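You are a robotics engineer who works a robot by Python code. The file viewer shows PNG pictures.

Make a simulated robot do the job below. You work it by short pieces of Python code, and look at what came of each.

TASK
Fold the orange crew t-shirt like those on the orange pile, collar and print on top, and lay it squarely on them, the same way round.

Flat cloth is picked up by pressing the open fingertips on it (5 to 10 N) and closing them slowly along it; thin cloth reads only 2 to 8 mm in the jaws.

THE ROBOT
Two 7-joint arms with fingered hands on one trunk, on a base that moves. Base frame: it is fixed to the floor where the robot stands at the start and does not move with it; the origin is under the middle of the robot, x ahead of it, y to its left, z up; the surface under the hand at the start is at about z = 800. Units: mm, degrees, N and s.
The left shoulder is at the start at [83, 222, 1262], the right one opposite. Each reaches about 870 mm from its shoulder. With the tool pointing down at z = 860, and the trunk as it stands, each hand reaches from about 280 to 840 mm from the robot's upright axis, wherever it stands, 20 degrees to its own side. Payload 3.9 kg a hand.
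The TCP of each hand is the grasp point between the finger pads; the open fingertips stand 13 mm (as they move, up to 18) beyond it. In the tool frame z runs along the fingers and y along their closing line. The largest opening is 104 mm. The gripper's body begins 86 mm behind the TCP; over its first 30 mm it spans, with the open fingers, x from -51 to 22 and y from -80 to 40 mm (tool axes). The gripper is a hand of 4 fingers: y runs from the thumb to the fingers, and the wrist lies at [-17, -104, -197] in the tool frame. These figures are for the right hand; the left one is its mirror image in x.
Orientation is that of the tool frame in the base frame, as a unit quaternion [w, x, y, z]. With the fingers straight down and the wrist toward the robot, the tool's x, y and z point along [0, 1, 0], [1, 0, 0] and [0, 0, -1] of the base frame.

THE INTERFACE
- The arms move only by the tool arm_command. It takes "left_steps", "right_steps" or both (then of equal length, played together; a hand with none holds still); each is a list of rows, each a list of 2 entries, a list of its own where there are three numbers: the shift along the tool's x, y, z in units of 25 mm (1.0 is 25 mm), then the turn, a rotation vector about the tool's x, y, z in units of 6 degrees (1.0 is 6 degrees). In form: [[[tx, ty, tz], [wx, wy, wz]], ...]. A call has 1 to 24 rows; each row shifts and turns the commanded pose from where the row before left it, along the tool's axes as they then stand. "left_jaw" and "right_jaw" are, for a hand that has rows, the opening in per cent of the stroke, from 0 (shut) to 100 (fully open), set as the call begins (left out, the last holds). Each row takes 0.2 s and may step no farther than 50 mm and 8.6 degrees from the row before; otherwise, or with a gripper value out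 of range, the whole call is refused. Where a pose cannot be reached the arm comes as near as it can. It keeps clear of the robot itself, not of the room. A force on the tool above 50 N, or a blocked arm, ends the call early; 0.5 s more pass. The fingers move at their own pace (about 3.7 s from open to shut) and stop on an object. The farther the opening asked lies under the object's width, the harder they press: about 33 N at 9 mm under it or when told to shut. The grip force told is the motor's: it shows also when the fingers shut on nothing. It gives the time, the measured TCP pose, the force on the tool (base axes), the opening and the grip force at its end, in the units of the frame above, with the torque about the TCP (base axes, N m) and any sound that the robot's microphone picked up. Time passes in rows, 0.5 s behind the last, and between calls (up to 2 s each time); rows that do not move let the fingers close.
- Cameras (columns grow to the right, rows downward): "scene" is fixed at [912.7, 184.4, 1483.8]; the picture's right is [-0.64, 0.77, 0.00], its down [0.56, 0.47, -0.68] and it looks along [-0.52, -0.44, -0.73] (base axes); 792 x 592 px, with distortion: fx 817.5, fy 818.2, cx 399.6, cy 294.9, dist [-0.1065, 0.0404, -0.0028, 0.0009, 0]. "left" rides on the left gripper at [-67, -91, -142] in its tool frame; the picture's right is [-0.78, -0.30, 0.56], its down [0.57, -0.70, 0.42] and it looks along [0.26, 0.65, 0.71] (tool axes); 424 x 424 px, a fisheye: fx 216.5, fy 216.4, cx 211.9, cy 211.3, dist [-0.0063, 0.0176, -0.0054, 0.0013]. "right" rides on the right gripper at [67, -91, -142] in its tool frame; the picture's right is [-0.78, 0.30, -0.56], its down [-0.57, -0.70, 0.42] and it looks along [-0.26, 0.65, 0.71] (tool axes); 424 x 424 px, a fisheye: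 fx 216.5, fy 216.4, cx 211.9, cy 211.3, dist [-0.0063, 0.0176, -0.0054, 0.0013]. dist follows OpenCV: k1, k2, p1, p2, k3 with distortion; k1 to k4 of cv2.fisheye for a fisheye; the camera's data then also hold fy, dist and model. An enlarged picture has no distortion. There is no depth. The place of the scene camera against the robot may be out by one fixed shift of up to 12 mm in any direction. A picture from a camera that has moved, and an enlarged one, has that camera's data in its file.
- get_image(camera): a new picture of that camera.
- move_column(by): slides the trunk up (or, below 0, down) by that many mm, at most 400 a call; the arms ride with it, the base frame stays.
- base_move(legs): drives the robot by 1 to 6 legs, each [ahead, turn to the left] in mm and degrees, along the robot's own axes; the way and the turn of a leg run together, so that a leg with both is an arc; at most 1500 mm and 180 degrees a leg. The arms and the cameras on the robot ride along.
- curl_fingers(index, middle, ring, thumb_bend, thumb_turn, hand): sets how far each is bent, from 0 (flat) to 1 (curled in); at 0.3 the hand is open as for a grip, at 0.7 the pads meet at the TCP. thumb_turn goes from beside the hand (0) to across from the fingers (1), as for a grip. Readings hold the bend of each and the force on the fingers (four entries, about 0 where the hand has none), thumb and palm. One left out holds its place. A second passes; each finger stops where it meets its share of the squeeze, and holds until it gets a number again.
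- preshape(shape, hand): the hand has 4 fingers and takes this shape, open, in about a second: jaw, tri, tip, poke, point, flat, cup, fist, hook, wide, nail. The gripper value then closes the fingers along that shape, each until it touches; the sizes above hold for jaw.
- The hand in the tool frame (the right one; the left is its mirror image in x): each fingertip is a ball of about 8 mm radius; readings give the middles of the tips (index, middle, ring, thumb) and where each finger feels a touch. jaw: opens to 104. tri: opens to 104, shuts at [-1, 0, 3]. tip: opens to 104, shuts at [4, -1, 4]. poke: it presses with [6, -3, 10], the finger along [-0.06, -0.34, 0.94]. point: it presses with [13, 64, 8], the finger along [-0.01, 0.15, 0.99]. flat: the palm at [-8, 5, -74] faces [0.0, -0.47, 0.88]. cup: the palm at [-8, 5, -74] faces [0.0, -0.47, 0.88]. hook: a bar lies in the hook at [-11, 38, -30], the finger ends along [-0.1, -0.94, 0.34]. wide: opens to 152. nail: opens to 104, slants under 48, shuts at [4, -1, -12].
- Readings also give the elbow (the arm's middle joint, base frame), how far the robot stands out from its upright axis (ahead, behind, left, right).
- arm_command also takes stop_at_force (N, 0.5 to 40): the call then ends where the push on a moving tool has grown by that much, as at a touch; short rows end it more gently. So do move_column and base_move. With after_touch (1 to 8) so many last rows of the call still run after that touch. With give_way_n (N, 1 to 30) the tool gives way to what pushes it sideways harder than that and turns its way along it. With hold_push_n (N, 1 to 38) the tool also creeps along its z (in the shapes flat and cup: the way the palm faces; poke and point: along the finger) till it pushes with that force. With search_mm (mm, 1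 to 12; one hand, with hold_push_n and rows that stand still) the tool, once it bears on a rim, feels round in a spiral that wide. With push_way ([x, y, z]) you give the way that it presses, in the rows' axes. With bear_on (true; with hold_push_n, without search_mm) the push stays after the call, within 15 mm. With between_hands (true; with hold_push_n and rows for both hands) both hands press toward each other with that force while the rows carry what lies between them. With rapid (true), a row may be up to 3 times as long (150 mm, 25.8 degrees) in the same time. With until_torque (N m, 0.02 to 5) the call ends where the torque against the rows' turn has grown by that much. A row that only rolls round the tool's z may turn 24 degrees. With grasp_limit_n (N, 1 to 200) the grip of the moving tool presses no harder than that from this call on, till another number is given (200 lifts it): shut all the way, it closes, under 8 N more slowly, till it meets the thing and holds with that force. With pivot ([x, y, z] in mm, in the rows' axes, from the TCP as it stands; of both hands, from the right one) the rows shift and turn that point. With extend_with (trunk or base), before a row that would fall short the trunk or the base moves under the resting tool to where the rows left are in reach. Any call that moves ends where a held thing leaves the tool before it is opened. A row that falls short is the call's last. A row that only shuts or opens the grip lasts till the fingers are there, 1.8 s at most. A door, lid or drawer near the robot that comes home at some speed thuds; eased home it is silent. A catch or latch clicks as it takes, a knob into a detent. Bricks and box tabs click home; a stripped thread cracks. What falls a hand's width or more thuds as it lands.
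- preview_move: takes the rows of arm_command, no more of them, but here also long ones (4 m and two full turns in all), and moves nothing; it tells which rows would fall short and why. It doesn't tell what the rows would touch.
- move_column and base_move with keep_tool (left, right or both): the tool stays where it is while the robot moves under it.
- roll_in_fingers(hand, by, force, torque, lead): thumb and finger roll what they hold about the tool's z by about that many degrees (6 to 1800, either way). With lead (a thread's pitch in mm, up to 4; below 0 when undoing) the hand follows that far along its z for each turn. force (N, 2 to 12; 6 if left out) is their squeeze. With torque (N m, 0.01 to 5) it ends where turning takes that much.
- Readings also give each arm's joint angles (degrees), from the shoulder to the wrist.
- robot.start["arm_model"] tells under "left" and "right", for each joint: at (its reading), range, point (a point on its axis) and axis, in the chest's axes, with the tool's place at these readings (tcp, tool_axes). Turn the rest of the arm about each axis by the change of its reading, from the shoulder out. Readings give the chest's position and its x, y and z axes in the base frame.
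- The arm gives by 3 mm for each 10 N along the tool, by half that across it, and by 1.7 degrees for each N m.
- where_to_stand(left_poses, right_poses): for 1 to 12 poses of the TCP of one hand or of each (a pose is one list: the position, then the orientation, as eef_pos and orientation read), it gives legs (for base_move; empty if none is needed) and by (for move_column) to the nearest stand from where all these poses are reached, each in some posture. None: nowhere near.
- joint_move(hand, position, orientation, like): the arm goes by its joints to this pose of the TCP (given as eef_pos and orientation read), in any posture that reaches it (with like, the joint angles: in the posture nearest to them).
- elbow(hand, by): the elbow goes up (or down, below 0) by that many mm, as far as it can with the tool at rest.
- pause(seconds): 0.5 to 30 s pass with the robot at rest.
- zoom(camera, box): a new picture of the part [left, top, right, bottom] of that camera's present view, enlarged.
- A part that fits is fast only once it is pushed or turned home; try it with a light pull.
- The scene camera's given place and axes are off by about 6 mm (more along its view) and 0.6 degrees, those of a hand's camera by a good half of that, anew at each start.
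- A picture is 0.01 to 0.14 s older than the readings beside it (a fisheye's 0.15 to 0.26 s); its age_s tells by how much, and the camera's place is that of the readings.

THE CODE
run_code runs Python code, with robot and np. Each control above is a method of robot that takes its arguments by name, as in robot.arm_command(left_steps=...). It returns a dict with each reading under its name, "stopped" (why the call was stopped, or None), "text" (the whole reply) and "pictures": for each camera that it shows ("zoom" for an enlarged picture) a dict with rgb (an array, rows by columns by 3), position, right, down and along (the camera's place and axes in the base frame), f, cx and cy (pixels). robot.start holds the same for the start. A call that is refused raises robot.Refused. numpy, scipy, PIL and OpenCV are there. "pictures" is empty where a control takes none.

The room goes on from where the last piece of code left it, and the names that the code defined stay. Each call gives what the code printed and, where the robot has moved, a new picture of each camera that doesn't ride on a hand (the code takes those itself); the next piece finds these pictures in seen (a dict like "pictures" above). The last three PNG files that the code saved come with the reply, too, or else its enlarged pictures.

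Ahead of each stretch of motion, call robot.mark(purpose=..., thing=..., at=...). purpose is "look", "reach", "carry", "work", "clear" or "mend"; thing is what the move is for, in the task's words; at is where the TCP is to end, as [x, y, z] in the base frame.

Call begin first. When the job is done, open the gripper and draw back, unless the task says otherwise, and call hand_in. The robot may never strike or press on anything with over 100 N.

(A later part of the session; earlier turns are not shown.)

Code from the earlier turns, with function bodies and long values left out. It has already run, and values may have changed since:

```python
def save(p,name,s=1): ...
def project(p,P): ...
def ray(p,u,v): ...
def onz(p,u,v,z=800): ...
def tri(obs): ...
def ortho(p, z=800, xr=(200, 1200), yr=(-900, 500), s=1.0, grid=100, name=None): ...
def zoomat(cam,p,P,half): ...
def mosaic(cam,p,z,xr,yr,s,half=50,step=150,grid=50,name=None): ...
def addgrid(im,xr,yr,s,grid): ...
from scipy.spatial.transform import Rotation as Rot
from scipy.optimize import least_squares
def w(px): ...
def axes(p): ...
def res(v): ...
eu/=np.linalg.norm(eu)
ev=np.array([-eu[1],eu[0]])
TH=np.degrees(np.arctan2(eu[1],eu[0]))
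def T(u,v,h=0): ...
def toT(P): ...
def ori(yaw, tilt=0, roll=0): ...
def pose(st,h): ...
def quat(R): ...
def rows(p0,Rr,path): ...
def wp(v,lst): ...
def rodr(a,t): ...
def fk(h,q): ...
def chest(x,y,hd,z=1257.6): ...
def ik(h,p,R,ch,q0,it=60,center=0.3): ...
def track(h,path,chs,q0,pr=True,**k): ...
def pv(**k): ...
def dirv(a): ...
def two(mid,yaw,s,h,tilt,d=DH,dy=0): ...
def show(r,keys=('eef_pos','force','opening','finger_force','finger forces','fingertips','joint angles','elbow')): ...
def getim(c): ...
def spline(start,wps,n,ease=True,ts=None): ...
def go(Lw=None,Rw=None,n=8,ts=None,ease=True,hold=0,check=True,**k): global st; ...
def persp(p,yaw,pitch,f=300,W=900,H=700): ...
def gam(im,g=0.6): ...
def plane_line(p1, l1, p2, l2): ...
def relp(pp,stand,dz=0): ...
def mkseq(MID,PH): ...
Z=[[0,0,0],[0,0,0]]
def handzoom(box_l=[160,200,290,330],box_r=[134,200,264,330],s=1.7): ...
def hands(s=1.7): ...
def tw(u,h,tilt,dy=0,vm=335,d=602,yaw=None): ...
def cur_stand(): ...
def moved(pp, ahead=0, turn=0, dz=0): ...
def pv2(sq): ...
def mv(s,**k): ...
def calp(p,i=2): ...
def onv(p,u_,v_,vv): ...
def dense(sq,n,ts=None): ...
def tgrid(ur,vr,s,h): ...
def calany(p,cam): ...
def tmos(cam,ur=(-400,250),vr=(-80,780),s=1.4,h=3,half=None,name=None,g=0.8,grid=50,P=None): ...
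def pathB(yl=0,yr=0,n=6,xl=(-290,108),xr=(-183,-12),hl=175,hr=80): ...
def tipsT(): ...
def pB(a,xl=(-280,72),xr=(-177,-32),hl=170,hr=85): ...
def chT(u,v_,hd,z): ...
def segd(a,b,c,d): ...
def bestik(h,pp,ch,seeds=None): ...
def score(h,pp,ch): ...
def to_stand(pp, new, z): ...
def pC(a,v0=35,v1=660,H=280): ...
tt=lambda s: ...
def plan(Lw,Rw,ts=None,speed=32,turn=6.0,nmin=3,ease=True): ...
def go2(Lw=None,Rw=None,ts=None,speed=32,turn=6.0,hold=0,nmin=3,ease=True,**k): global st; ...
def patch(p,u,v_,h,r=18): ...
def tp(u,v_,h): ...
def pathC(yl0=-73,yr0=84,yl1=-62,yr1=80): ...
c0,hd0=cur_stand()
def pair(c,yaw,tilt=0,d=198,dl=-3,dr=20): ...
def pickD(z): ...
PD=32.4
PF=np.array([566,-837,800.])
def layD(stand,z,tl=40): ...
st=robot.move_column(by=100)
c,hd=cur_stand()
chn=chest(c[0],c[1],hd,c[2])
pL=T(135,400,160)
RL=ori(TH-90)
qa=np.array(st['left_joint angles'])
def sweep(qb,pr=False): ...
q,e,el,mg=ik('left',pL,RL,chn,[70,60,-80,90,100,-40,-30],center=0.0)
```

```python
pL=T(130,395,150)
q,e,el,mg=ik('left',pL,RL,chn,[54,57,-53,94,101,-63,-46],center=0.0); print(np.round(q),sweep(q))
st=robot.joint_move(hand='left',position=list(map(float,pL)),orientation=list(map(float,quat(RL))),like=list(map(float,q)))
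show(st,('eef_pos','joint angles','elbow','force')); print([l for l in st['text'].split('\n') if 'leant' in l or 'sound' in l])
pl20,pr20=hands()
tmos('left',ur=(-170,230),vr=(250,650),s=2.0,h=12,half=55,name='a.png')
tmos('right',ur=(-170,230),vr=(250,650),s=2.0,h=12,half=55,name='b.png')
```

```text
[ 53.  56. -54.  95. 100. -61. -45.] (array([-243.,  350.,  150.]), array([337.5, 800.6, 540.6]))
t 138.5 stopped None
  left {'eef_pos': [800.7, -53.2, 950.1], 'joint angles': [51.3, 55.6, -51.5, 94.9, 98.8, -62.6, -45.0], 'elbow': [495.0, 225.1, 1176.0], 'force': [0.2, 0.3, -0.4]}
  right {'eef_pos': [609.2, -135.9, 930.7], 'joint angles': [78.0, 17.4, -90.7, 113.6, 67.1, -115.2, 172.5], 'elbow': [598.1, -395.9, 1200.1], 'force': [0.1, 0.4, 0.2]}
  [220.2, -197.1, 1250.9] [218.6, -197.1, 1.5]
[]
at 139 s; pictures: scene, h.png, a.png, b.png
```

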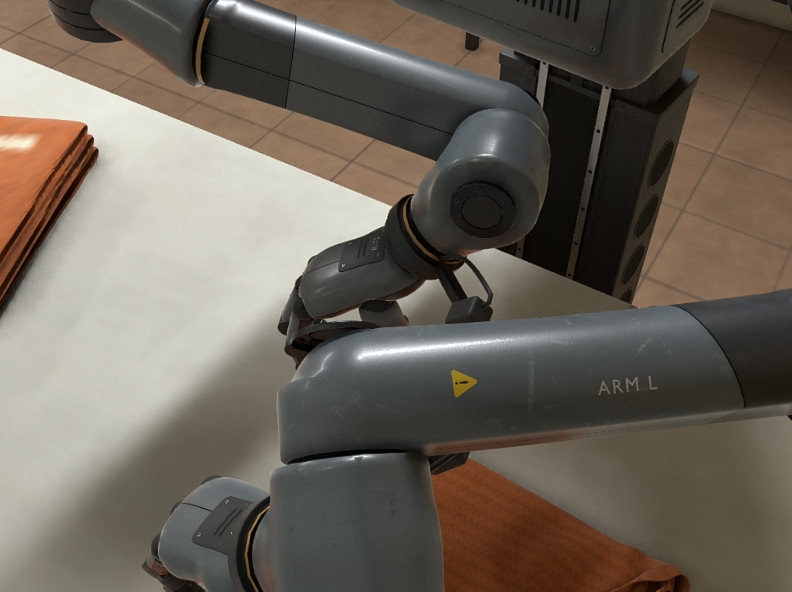

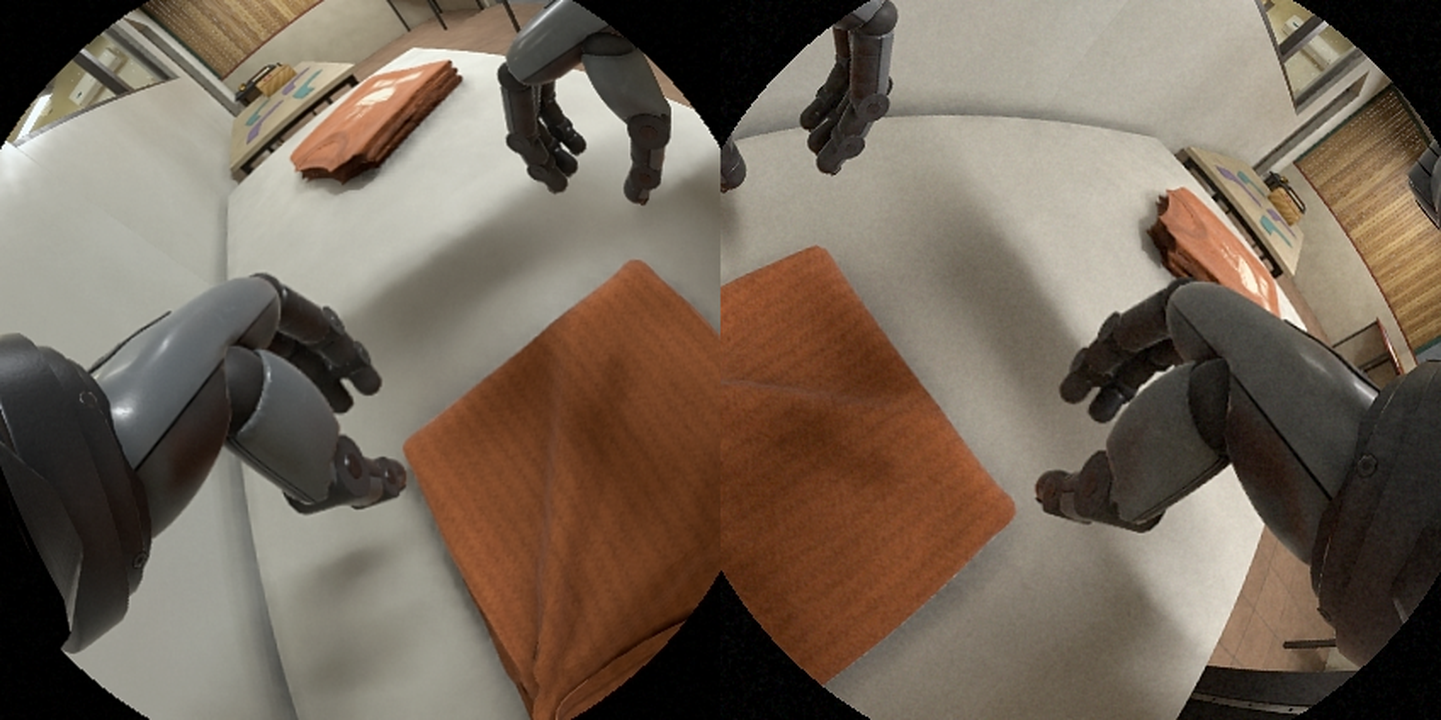

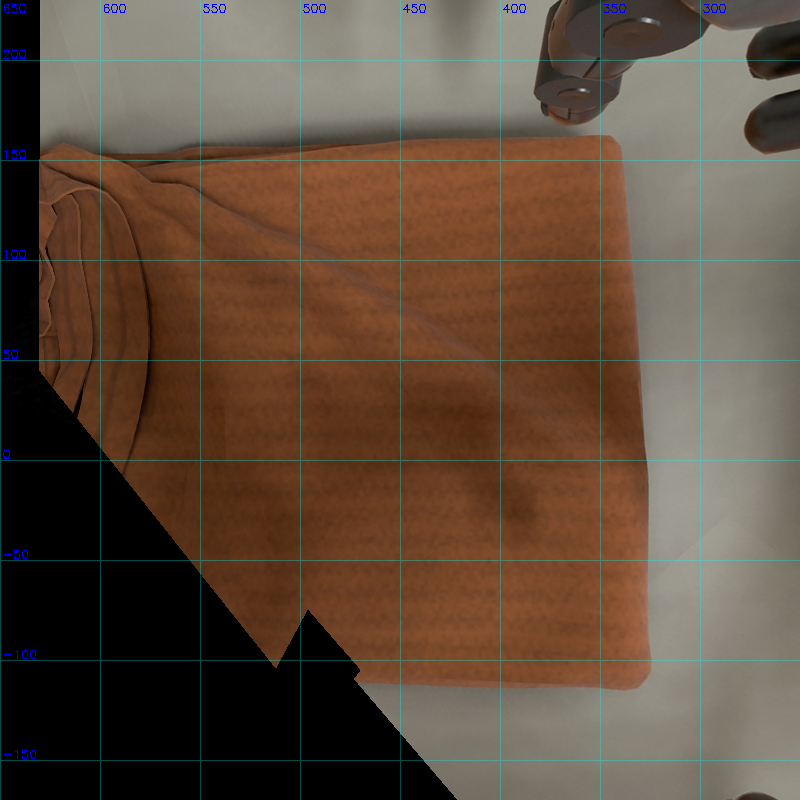

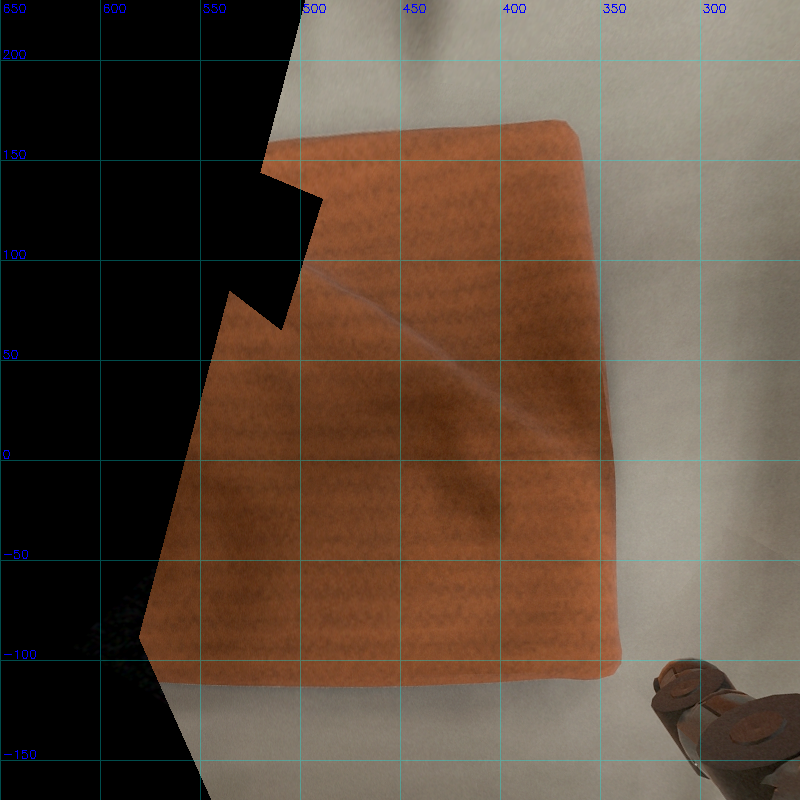

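```python
c0,hd0=cur_stand()
def pair(c,yaw,tilt=0,d=200,dl=-2,dr=20):
    e=dirv(yaw+90)*d/2
    return ((c+e,ori(yaw+dl,tilt)),(c-e,ori(yaw+dr,tilt)))
GD=T(27,354)
a=[pair(GD+[0,0,55],TH-88,-4,dr=18),pair(GD+[0,0,17],TH-88,-6,dr=18)]
b=[pair(T(28,350,120),TH-84,0),pair(T(35,335,290),TH-68,5),pair(T(45,305,430),TH-35,15),pair(T(50,280,480),TH,25,dr=14)]
print([t[:150] for t in pv2(dense(a+b,24,[0,1,1.5,2.2,3,4,5]))])
for stand,z2 in [((90,-1030,25),1251),((70,-1060,28),1251),((70,-1060,28),1180),((40,-1080,28),1251)]:
    print('  lay',stand,z2,[t[:150] for t in pv2(dense(a+b+layD(stand,z2),24,[0,1,1.5,2.2,3,4,5,6,7,8,9]))])
go2([a[0][0]],[a[0][1]],speed=25,left_jaw=36,right_jaw=36)
tipsT(); show(st,('opening','force','joint angles'))
pl21,pr21=hands(); handzoom()
```

```text
['every row is in reach']
  lay (90, -1030, 25) 1251 ['every row is in reach']
  lay (70, -1060, 28) 1251 ['every row is in reach']
  lay (70, -1060, 28) 1180 ['every row is in reach']
  lay (40, -1080, 28) 1251 ['right hand would fall short: row 16 (row 16: the arm is stretched; short by 6.0 mm and 0.0 degrees; another posture of the arm reaches the last pose; ']
rows 5 stopped None []
left [array([118.3, 333.4,  48.9]), array([138.1, 332.2,  48.6]), array([159.3, 333. ,  51.7]), array([126.5, 386.8,  53.3])]
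right [array([-55.5, 329.5,  50. ]), array([-75. , 320.5,  50. ]), array([-95.1, 315.3,  53.6]), array([-82.5, 376.4,  54.5])]
t 140.1 stopped None
  left {'opening': 38.6, 'force': [-0.2, 0.2, -0.2], 'joint angles': [50.5, 44.1, -60.0, 85.4, 88.6, -57.3, -44.1]}
  right {'opening': 37.8, 'force': [-0.3, 0.1, 0.6], 'joint angles': [69.5, 13.7, -94.7, 104.7, 59.6, -108.5, 172.6]}
  [220.0, -196.9, 1250.8] [218.6, -197.1, 1.5]
at 140 s; pictures: scene, h.png, hz.png
```

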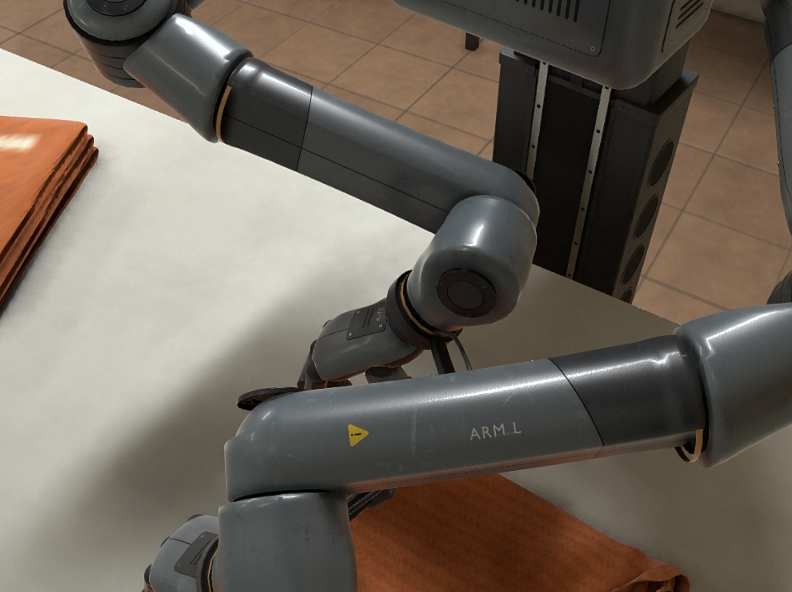

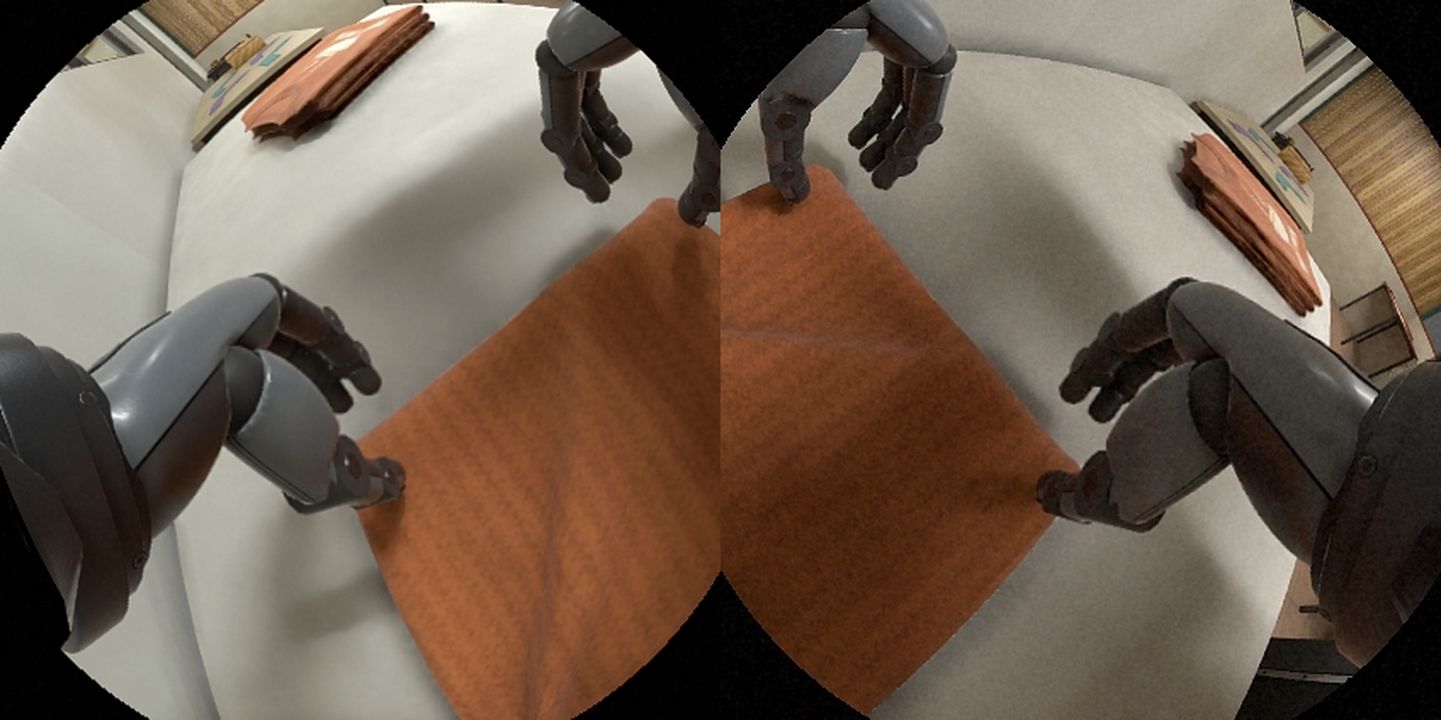

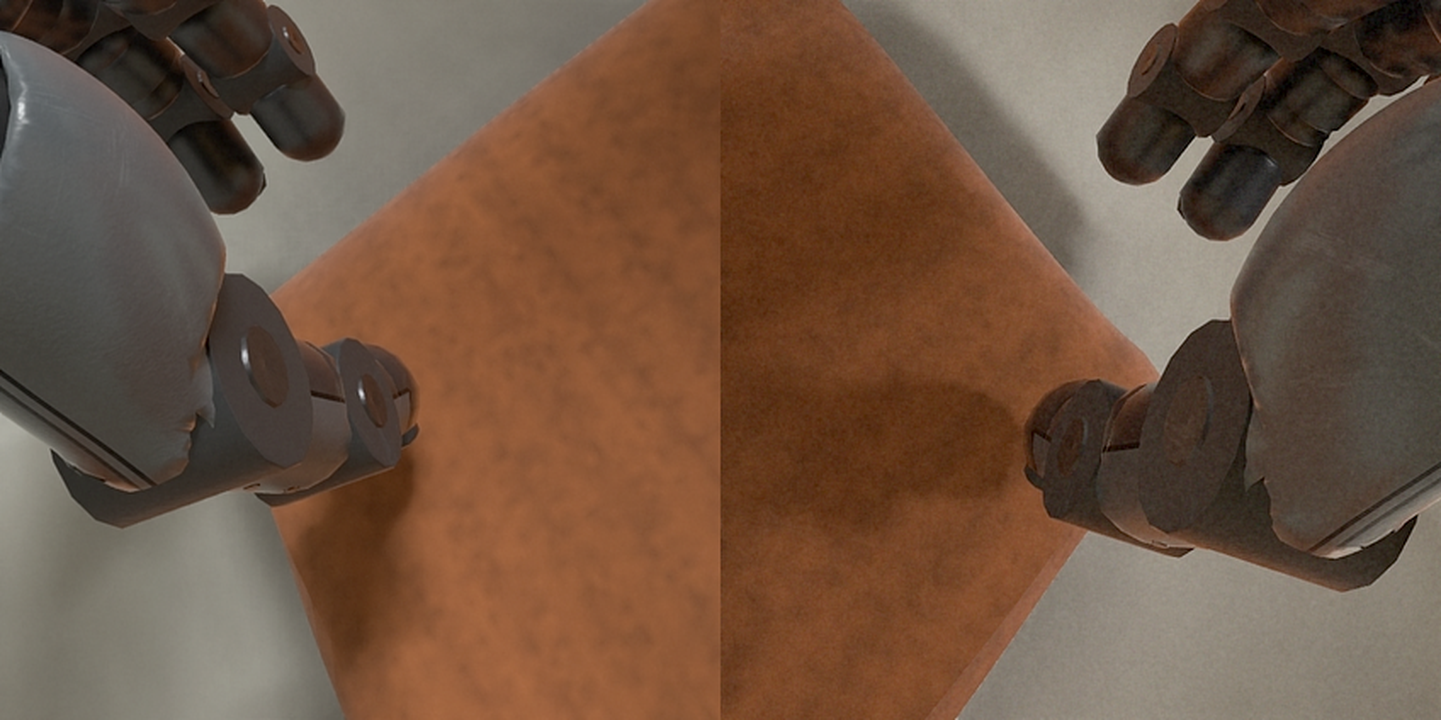

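```python
def edge_at(p,l,uq):
    o=toT(p['position']); ds=[]
    for (a_,b_) in l:
        d=ray(p,a_/1.7,b_/1.7); ds.append(np.array([d[:2]@eu,d[:2]@ev,d[2]]))
    n=np.cross(*ds)
    return [round(float(o[1]-(n[0]*(uq-o[0])+n[2]*(hh-o[2]))/n[1]),1) for hh in (5,15,25,35)]
print('L now',edge_at(pl21,[(365,437),(460,359)],128),'L before',edge_at(pl20,[(412,436),(490,371)],128))
print('R now',edge_at(pr21,[(1078-721,466),(1010-721,392)],-65),'R before',edge_at(pr20,[(1008-721,497),(955-721,430)],-65))
for h,p in (('left',pl21),('right',pr21)):
    P,R=pose(st,h); tips=P+R.apply(np.array(st[h+'_fingertips'])); print(h,np.round(project(p,tips)*1.7+[721*(h=='right'),0]))
```

```text
L now [335.0, 340.6, 346.2, 351.8] L before [332.4, 338.0, 343.6, 349.3]
R now [336.6, 342.1, 347.7, 353.2] R before [339.1, 343.2, 347.3, 351.4]
left [[362. 387.]
 [333. 405.]
 [302. 424.]
 [382. 483.]]
right [[1075.  384.]
 [1106.  402.]
 [1137.  423.]
 [1056.  480.]]
at 140 s; pictures: none, as the robot has not moved
```

```python
go2([(T(127,354,24),ori(TH-90,-6))],[(T(-72,351,24),ori(TH-70,-6))],speed=16)
st=robot.arm_command(left_steps=[Z]*6,right_steps=[Z]*6,hold_push_n=8)
show(st,('eef_pos','force','joint angles')); tipsT()
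pl21,pr21=hands(); handzoom()
```

```text
rows 3 stopped None []
t 142.9 stopped None
  left {'eef_pos': [803.2, -93.5, 818.1], 'force': [0.1, 0.6, 6.7], 'joint angles': [49.7, 40.0, -62.2, 80.3, 85.6, -55.3, -45.3]}
  right {'eef_pos': [606.3, -123.1, 817.1], 'force': [0.6, 0.0, 7.2], 'joint angles': [66.4, 12.4, -97.6, 99.9, 55.9, -103.0, 171.1]}
  [218.8, -197.5, 1250.9] [218.6, -197.1, 1.5]
left [array([118.2, 329.2,  11.9]), array([138. , 328.1,  11.8]), array([159.1, 328.8,  15.1]), array([126.3, 382.5,  18.1])]
right [array([-54.4, 332.4,  10.6]), array([-73.9, 323.4,  10.4]), array([-94. , 318. ,  14.1]), array([-81.8, 378.1,  17. ])]
at 144 s; pictures: scene, h.png, hz.png
```

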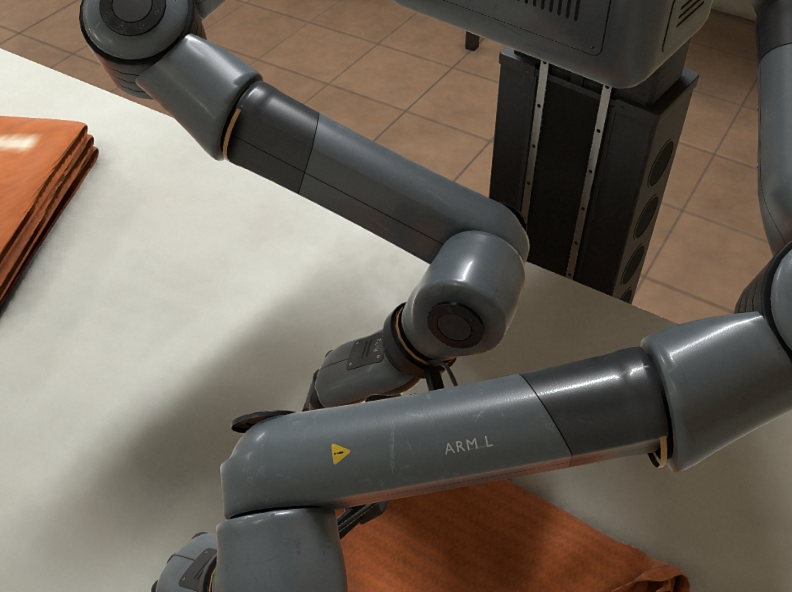

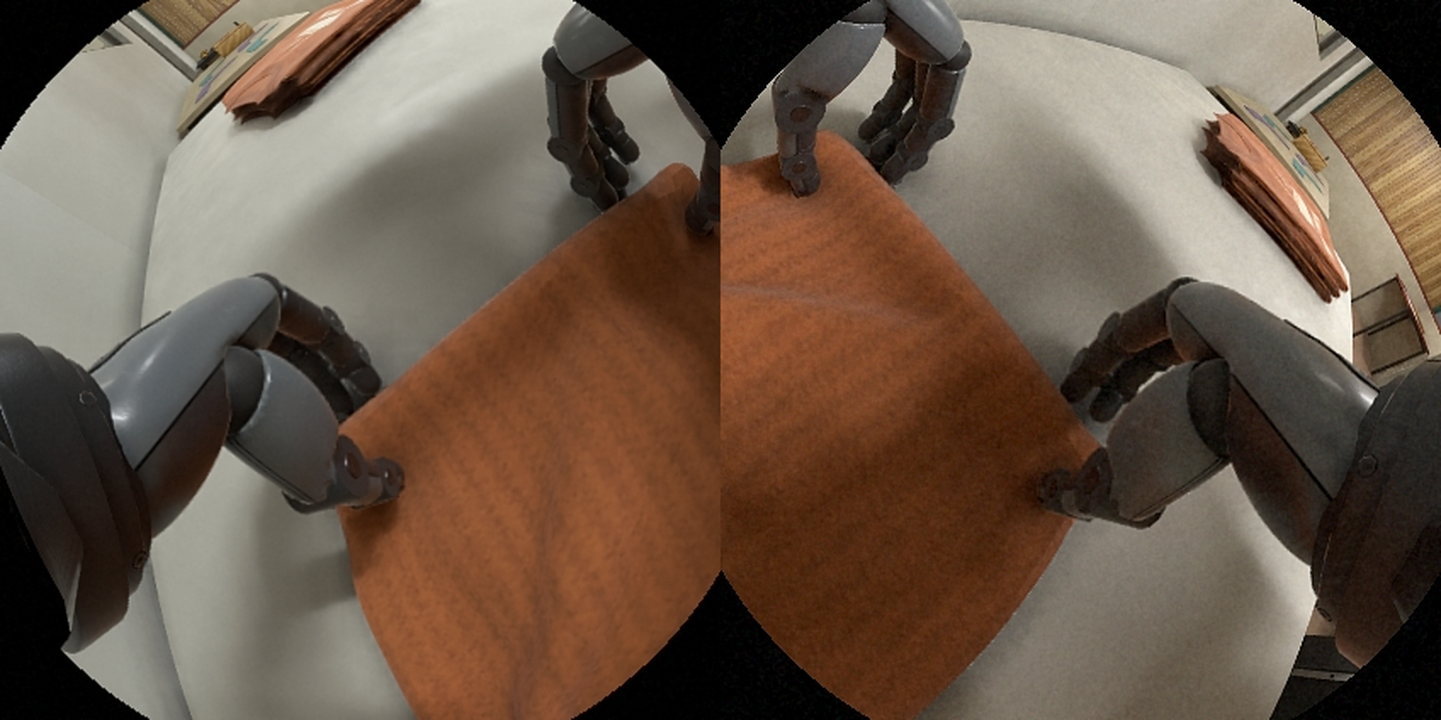

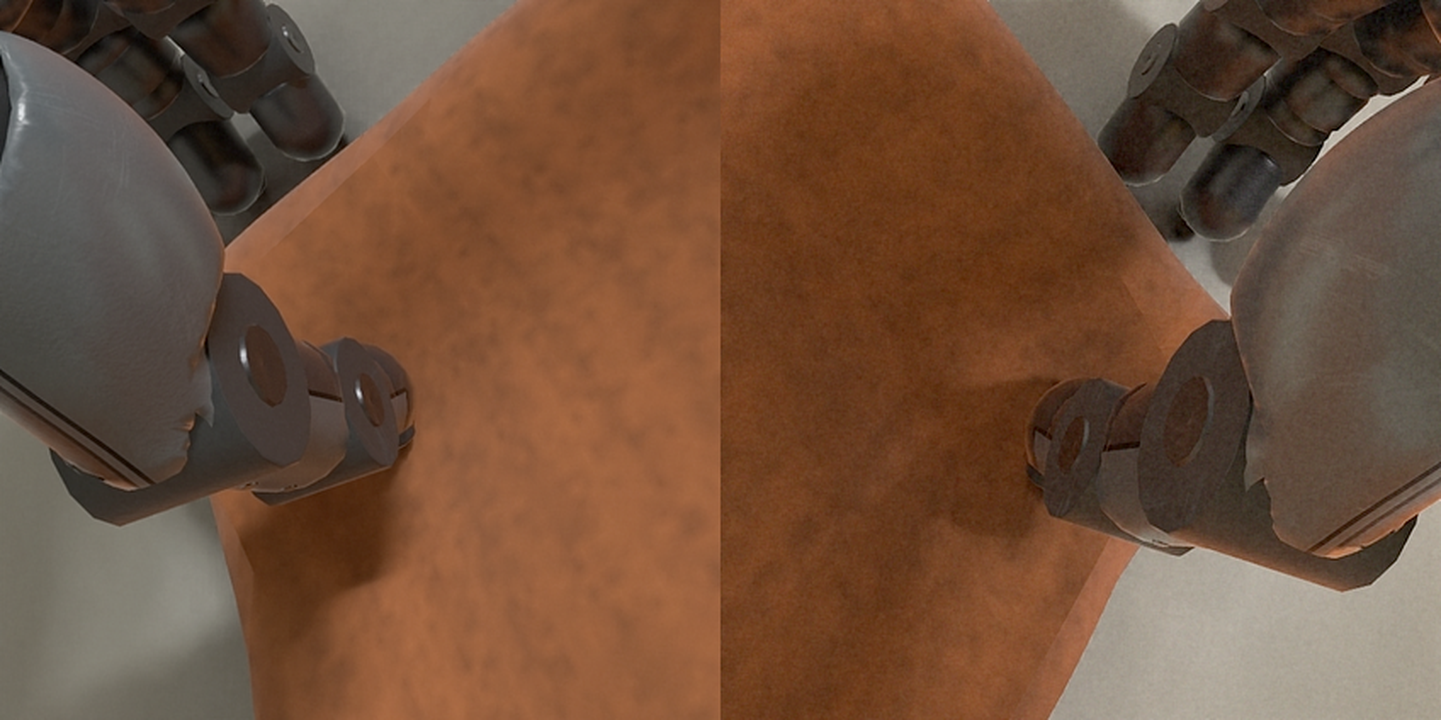

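```python
robot.mark(purpose='work',thing='orange crew t-shirt, pinch the fold edge',at=st['left_eef_pos'])
st=robot.arm_command(left_steps=[Z]*9,right_steps=[Z]*9,hold_push_n=8,left_jaw=0,right_jaw=0)
show(st,('eef_pos','force','opening','finger_force')); tipsT()
pl22,pr22=hands(); handzoom()
```

```text
t 147.6 stopped None
  left {'eef_pos': [803.1, -93.7, 818.7], 'force': [-0.9, 1.7, 8.4], 'opening': 0.0, 'finger_force': 33.2}
  right {'eef_pos': [606.1, -122.4, 817.1], 'force': [-0.5, 1.3, 9.0], 'opening': 0.0, 'finger_force': 33.0}
  [218.2, -197.0, 1251.0] [218.6, -197.1, 1.5]
left [array([119.5, 353.8,  15.2]), array([137.8, 353.2,  15.6]), array([156.3, 354. ,  19.5]), array([126.6, 372.2,  17. ])]
right [array([-64.4, 354.6,  13. ]), array([-81.5, 348.4,  12.2]), array([-99.1, 342.3,  17.1]), array([-77.9, 370.7,  17.3])]
at 148 s; pictures: scene, h.png, hz.png
```

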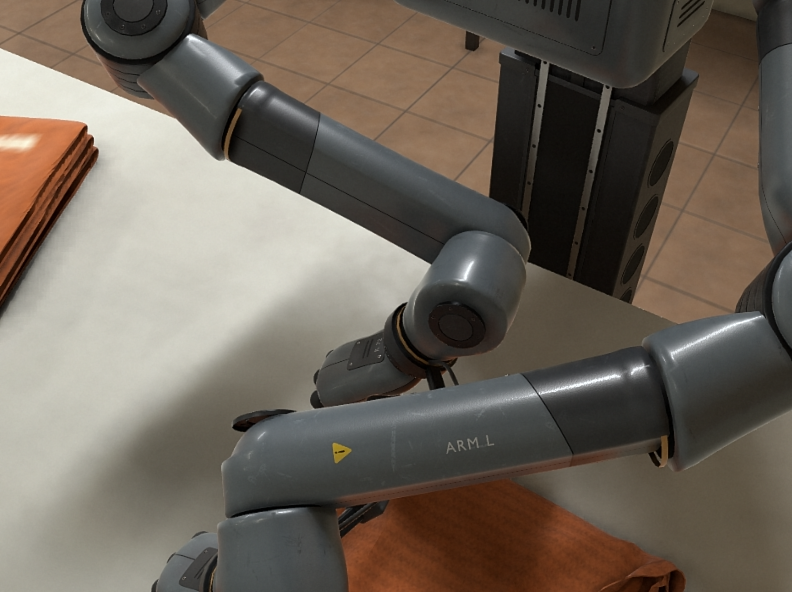

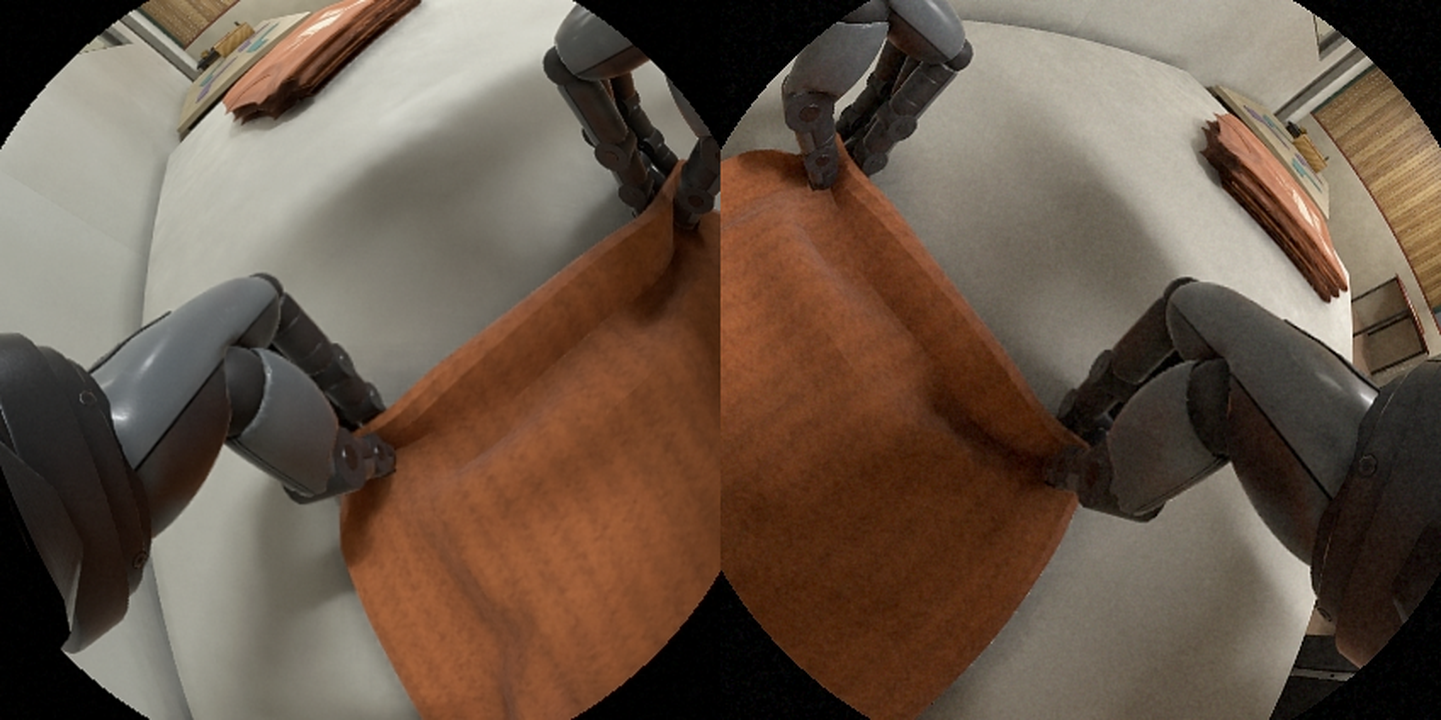

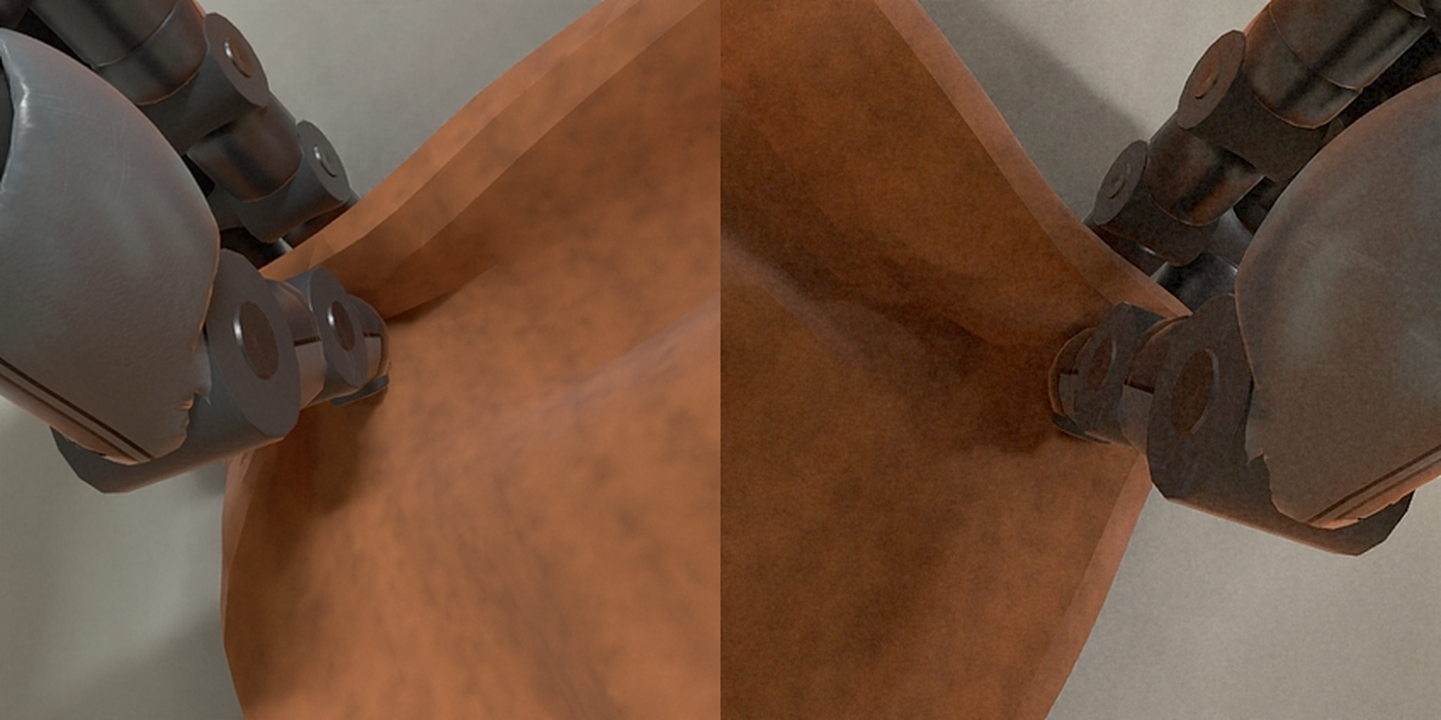

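```python
robot.mark(purpose='carry',thing='folded orange crew t-shirt to the orange pile',at=list(map(float,PF+dirv(PD+90)*100+[0,0,75])))
b=[pair(T(28,354,120),TH-86,-3,d=200),pair(T(33,345,280),TH-76,3,d=201,dr=22)]
go2([s[0] for s in b],[s[1] for s in b],speed=24,hold=1)
show(st,('eef_pos','force','joint angles'))
pl23,pr23=hands()
```

```text
rows 15 stopped None []
t 150.8 stopped None
  left {'eef_pos': [806.4, -76.6, 1075.1], 'force': [-2.3, -1.0, -0.6], 'joint angles': [57.3, 60.2, -44.6, 103.9, 97.3, -65.2, -22.4]}
  right {'eef_pos': [620.5, -154.1, 1075.9], 'force': [2.0, 1.1, -0.4], 'joint angles': [118.1, 30.8, -94.5, 127.0, 93.9, -97.5, 161.8]}
  [220.6, -197.2, 1251.0] [218.6, -197.1, 1.5]
at 151 s; pictures: scene, h.png
```

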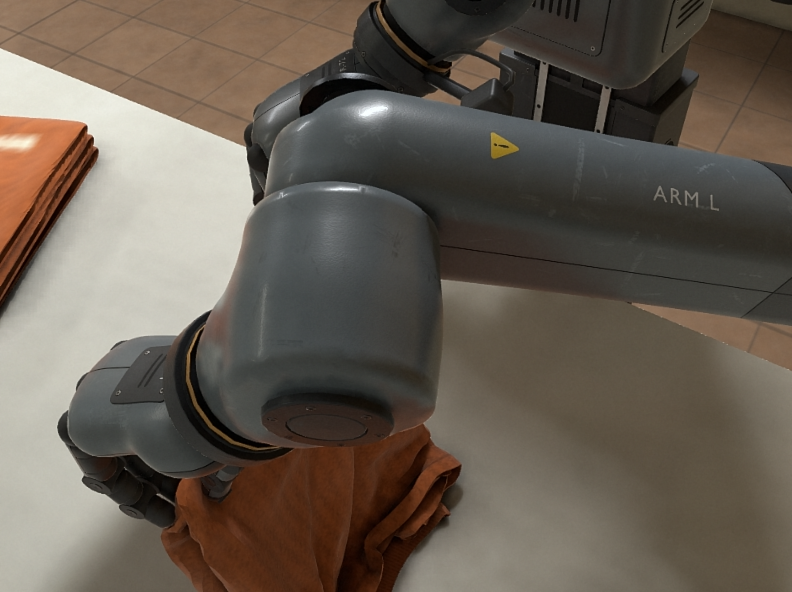

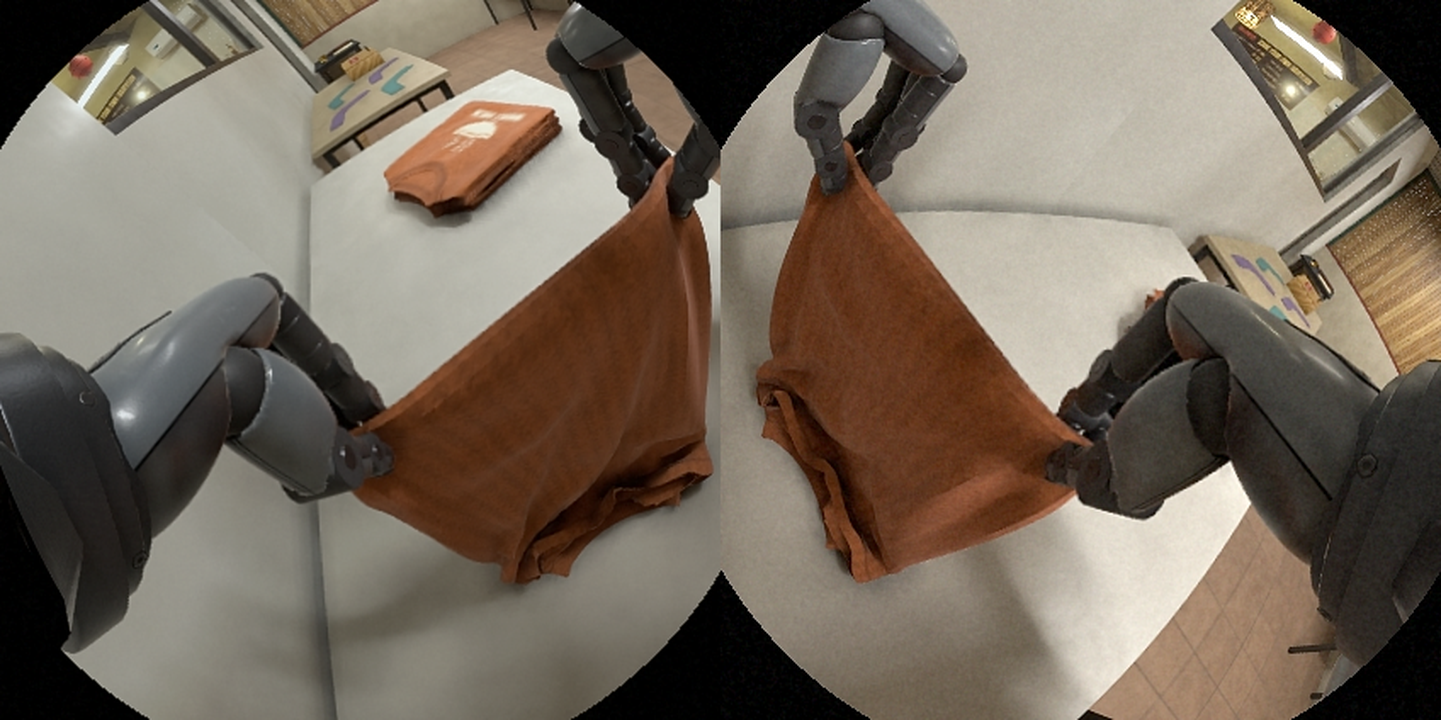

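```python
b=[pair(T(42,322,390),TH-52,10,d=200),pair(T(50,295,435),TH-25,18,d=200,dr=18),pair(T(55,280,445),TH,25,d=199,dr=16)]
go2([s[0] for s in b],[s[1] for s in b],speed=24,turn=4.5,hold=1)
show(st,('eef_pos','force','joint angles','elbow')); print(st['stands out'],toT(st['left_elbow']),toT(st['right_elbow']))
pl24,pr24=hands()
```

```text
rows 22 stopped None []
t 157.2 stopped None
  left {'eef_pos': [728.2, -79.1, 1245.3], 'force': [0.7, -3.0, -0.4], 'joint angles': [63.1, 63.4, -43.9, 143.9, 35.4, -102.4, 82.4], 'elbow': [498.9, 239.1, 1246.0]}
  right {'eef_pos': [756.1, -276.6, 1245.5], 'force': [-1.0, 3.2, -0.6], 'joint angles': [45.3, 61.8, -24.3, 139.8, 45.3, -76.9, 51.4], 'elbow': [488.2, -636.0, 1189.9]}
  [220.5, -197.1, 1252.1] [218.6, -197.1, 1.5]
[570.0, 240.0, 500.0, 520.0] [-127.8  726.4  446. ] [-261.1 -138.5  389.9]
at 158 s; pictures: scene, h.png
```

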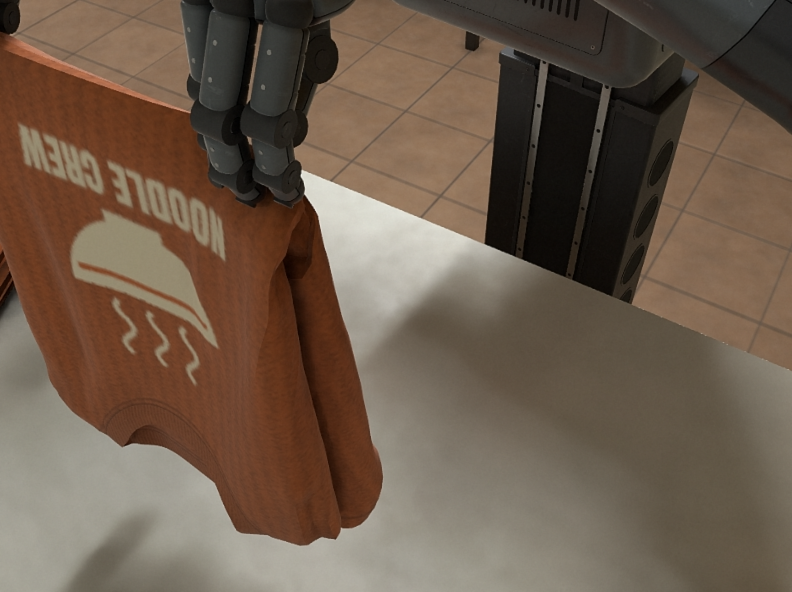

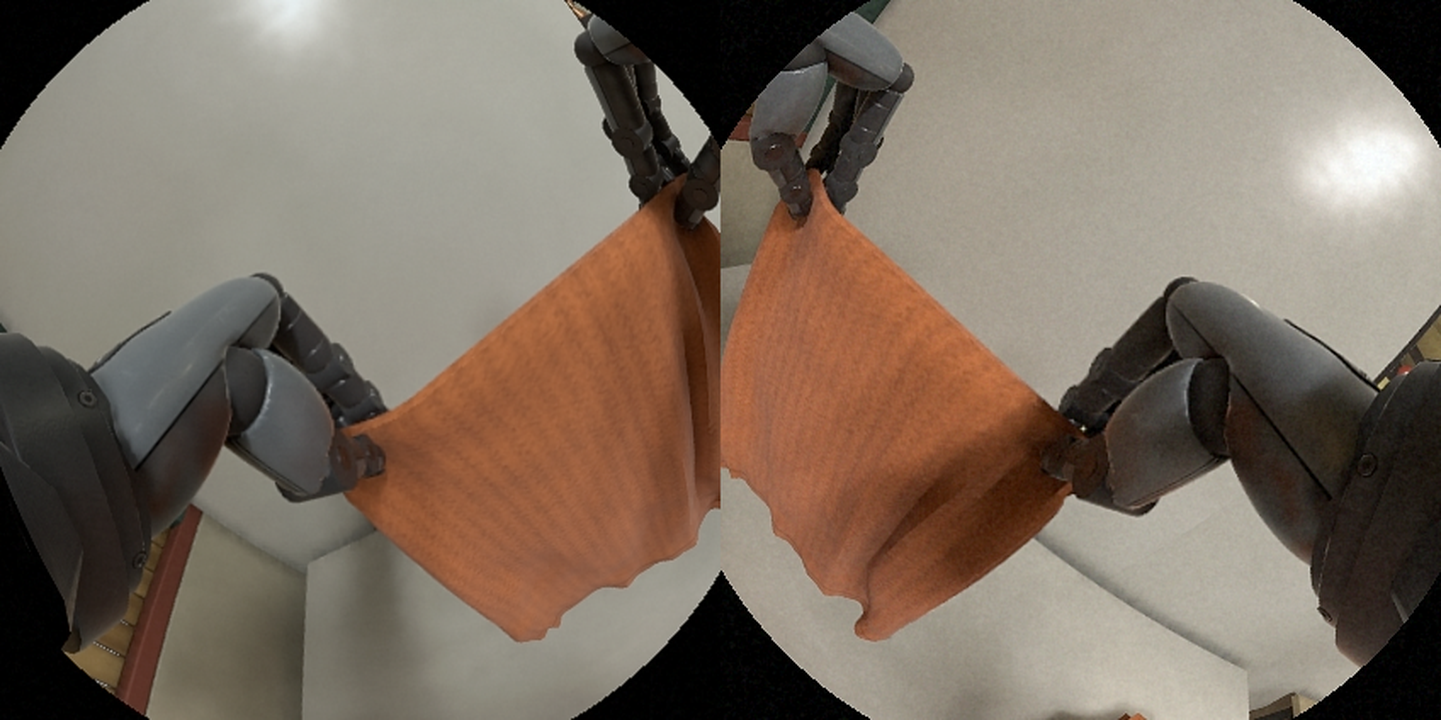

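```python
def drive(x,y,hd,legs,n=20):
    out=[(x,y,hd)]
    for L_,a_ in legs:
        for i in range(n):
            m=np.radians(hd+a_/n/2); x+=L_/n*np.cos(m); y+=L_/n*np.sin(m); hd+=a_/n; out.append((x,y,hd))
    return np.array(out)
c,hd=cur_stand(); TG=(80,-1050,27.)
def mk(v): return [[-200,v[0]],[v[1],0],[-100,TG[2]-hd-v[0]]]
sol=least_squares(lambda v:drive(c[0],c[1],hd,mk(v))[-1,:2]-TG[:2],[90,-600]); legs=[[float(a),float(b)] for a,b in mk(sol.x)]; print(legs)
tr=drive(c[0],c[1],hd,legs)
def body(pt):
    r_=Rot.from_euler('z',-hd,degrees=True).apply(np.array(pt)-[c[0],c[1],0]) if len(pt)==3 else np.r_[pt,0]
    return np.array([toT(np.array([x,y,0])+Rot.from_euler('z',h_,degrees=True).apply(r_)) for x,y,h_ in tr])
for nm,pt in [('L elbow',st['left_elbow']),('R elbow',st['right_elbow']),('L hand',st['left_eef_pos']),('R hand',st['right_eef_pos']),('col FR',(-50,-110)),('col FL',(-50,110)),('col RR',(-170,-110))]:
    B=body(pt); print(nm,B[:,:2].min(0),B[:,:2].max(0))
print('leg dist',np.hypot(tr[:,0]-480,tr[:,1]+1190).min())
print([t[:150] for t in pv2(dense(layD(TG,1251),16))])
```

```text
[[-200.0, 91.16924207069621], [-640.3074610814509, 0.0], [-100.0, -65.63613360621657]]
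L elbow [-1064.4   -88.1] [-127.8  833.9]
R elbow [-336.2 -829.5] [-69.2 433.7]
L hand [-721.  -226.2] [ 54.6 768.9]
R hand [-521.5 -406.2] [ 55.2 742.8]
col FR [-734.9 -611.4] [-499.4  230.1]
col FL [-806.6 -456.2] [-501.6  448.6]
col RR [-848.5 -669. ] [-510.8  243.9]
leg dist 403.3236160326981
['every row is in reach']
at 158 s; pictures: scene
```

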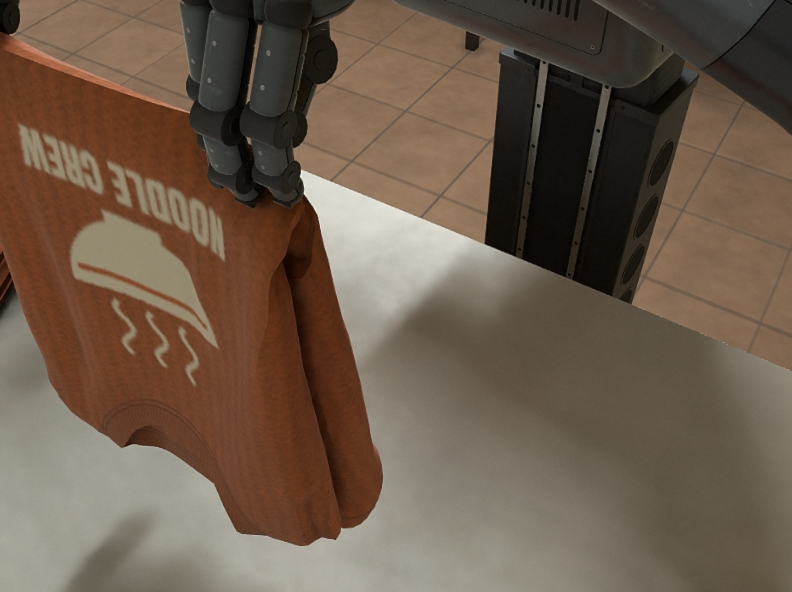

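```python
robot.mark(purpose="carry", thing="folded orange t-shirt", at=[545,-810,1245])
st=robot.base_move(legs=legs)
print(st['stopped']); 
print('\n'.join(l for l in st['text'].split('\n') if any(k in l for k in ['eef_pos','force:','robot x','chest','sound','leant','bump','opening'])))
a,b=hands()
```

```text
None
left_eef_pos: [470.0, -741.7, 1245.3]
left_force: [1.9, -2.8, -0.7]
left_opening: 0.0
left_finger_force: 32.9
right_eef_pos: [572.6, -913.2, 1245.7]
right_force: [-2.0, 3.0, -0.5]
right_opening: 0.0
right_finger_force: 33.2
robot x, y, heading: [46.1, -1046.9, 24.4]
chest position: [47.7, -1048.1, 1250.2]
chest axes: [[0.911, 0.4124, 0.0], [-0.4124, 0.911, 0.0005], [0.0002, -0.0005, 1.0]]
at 169 s; pictures: scene, h.png
```

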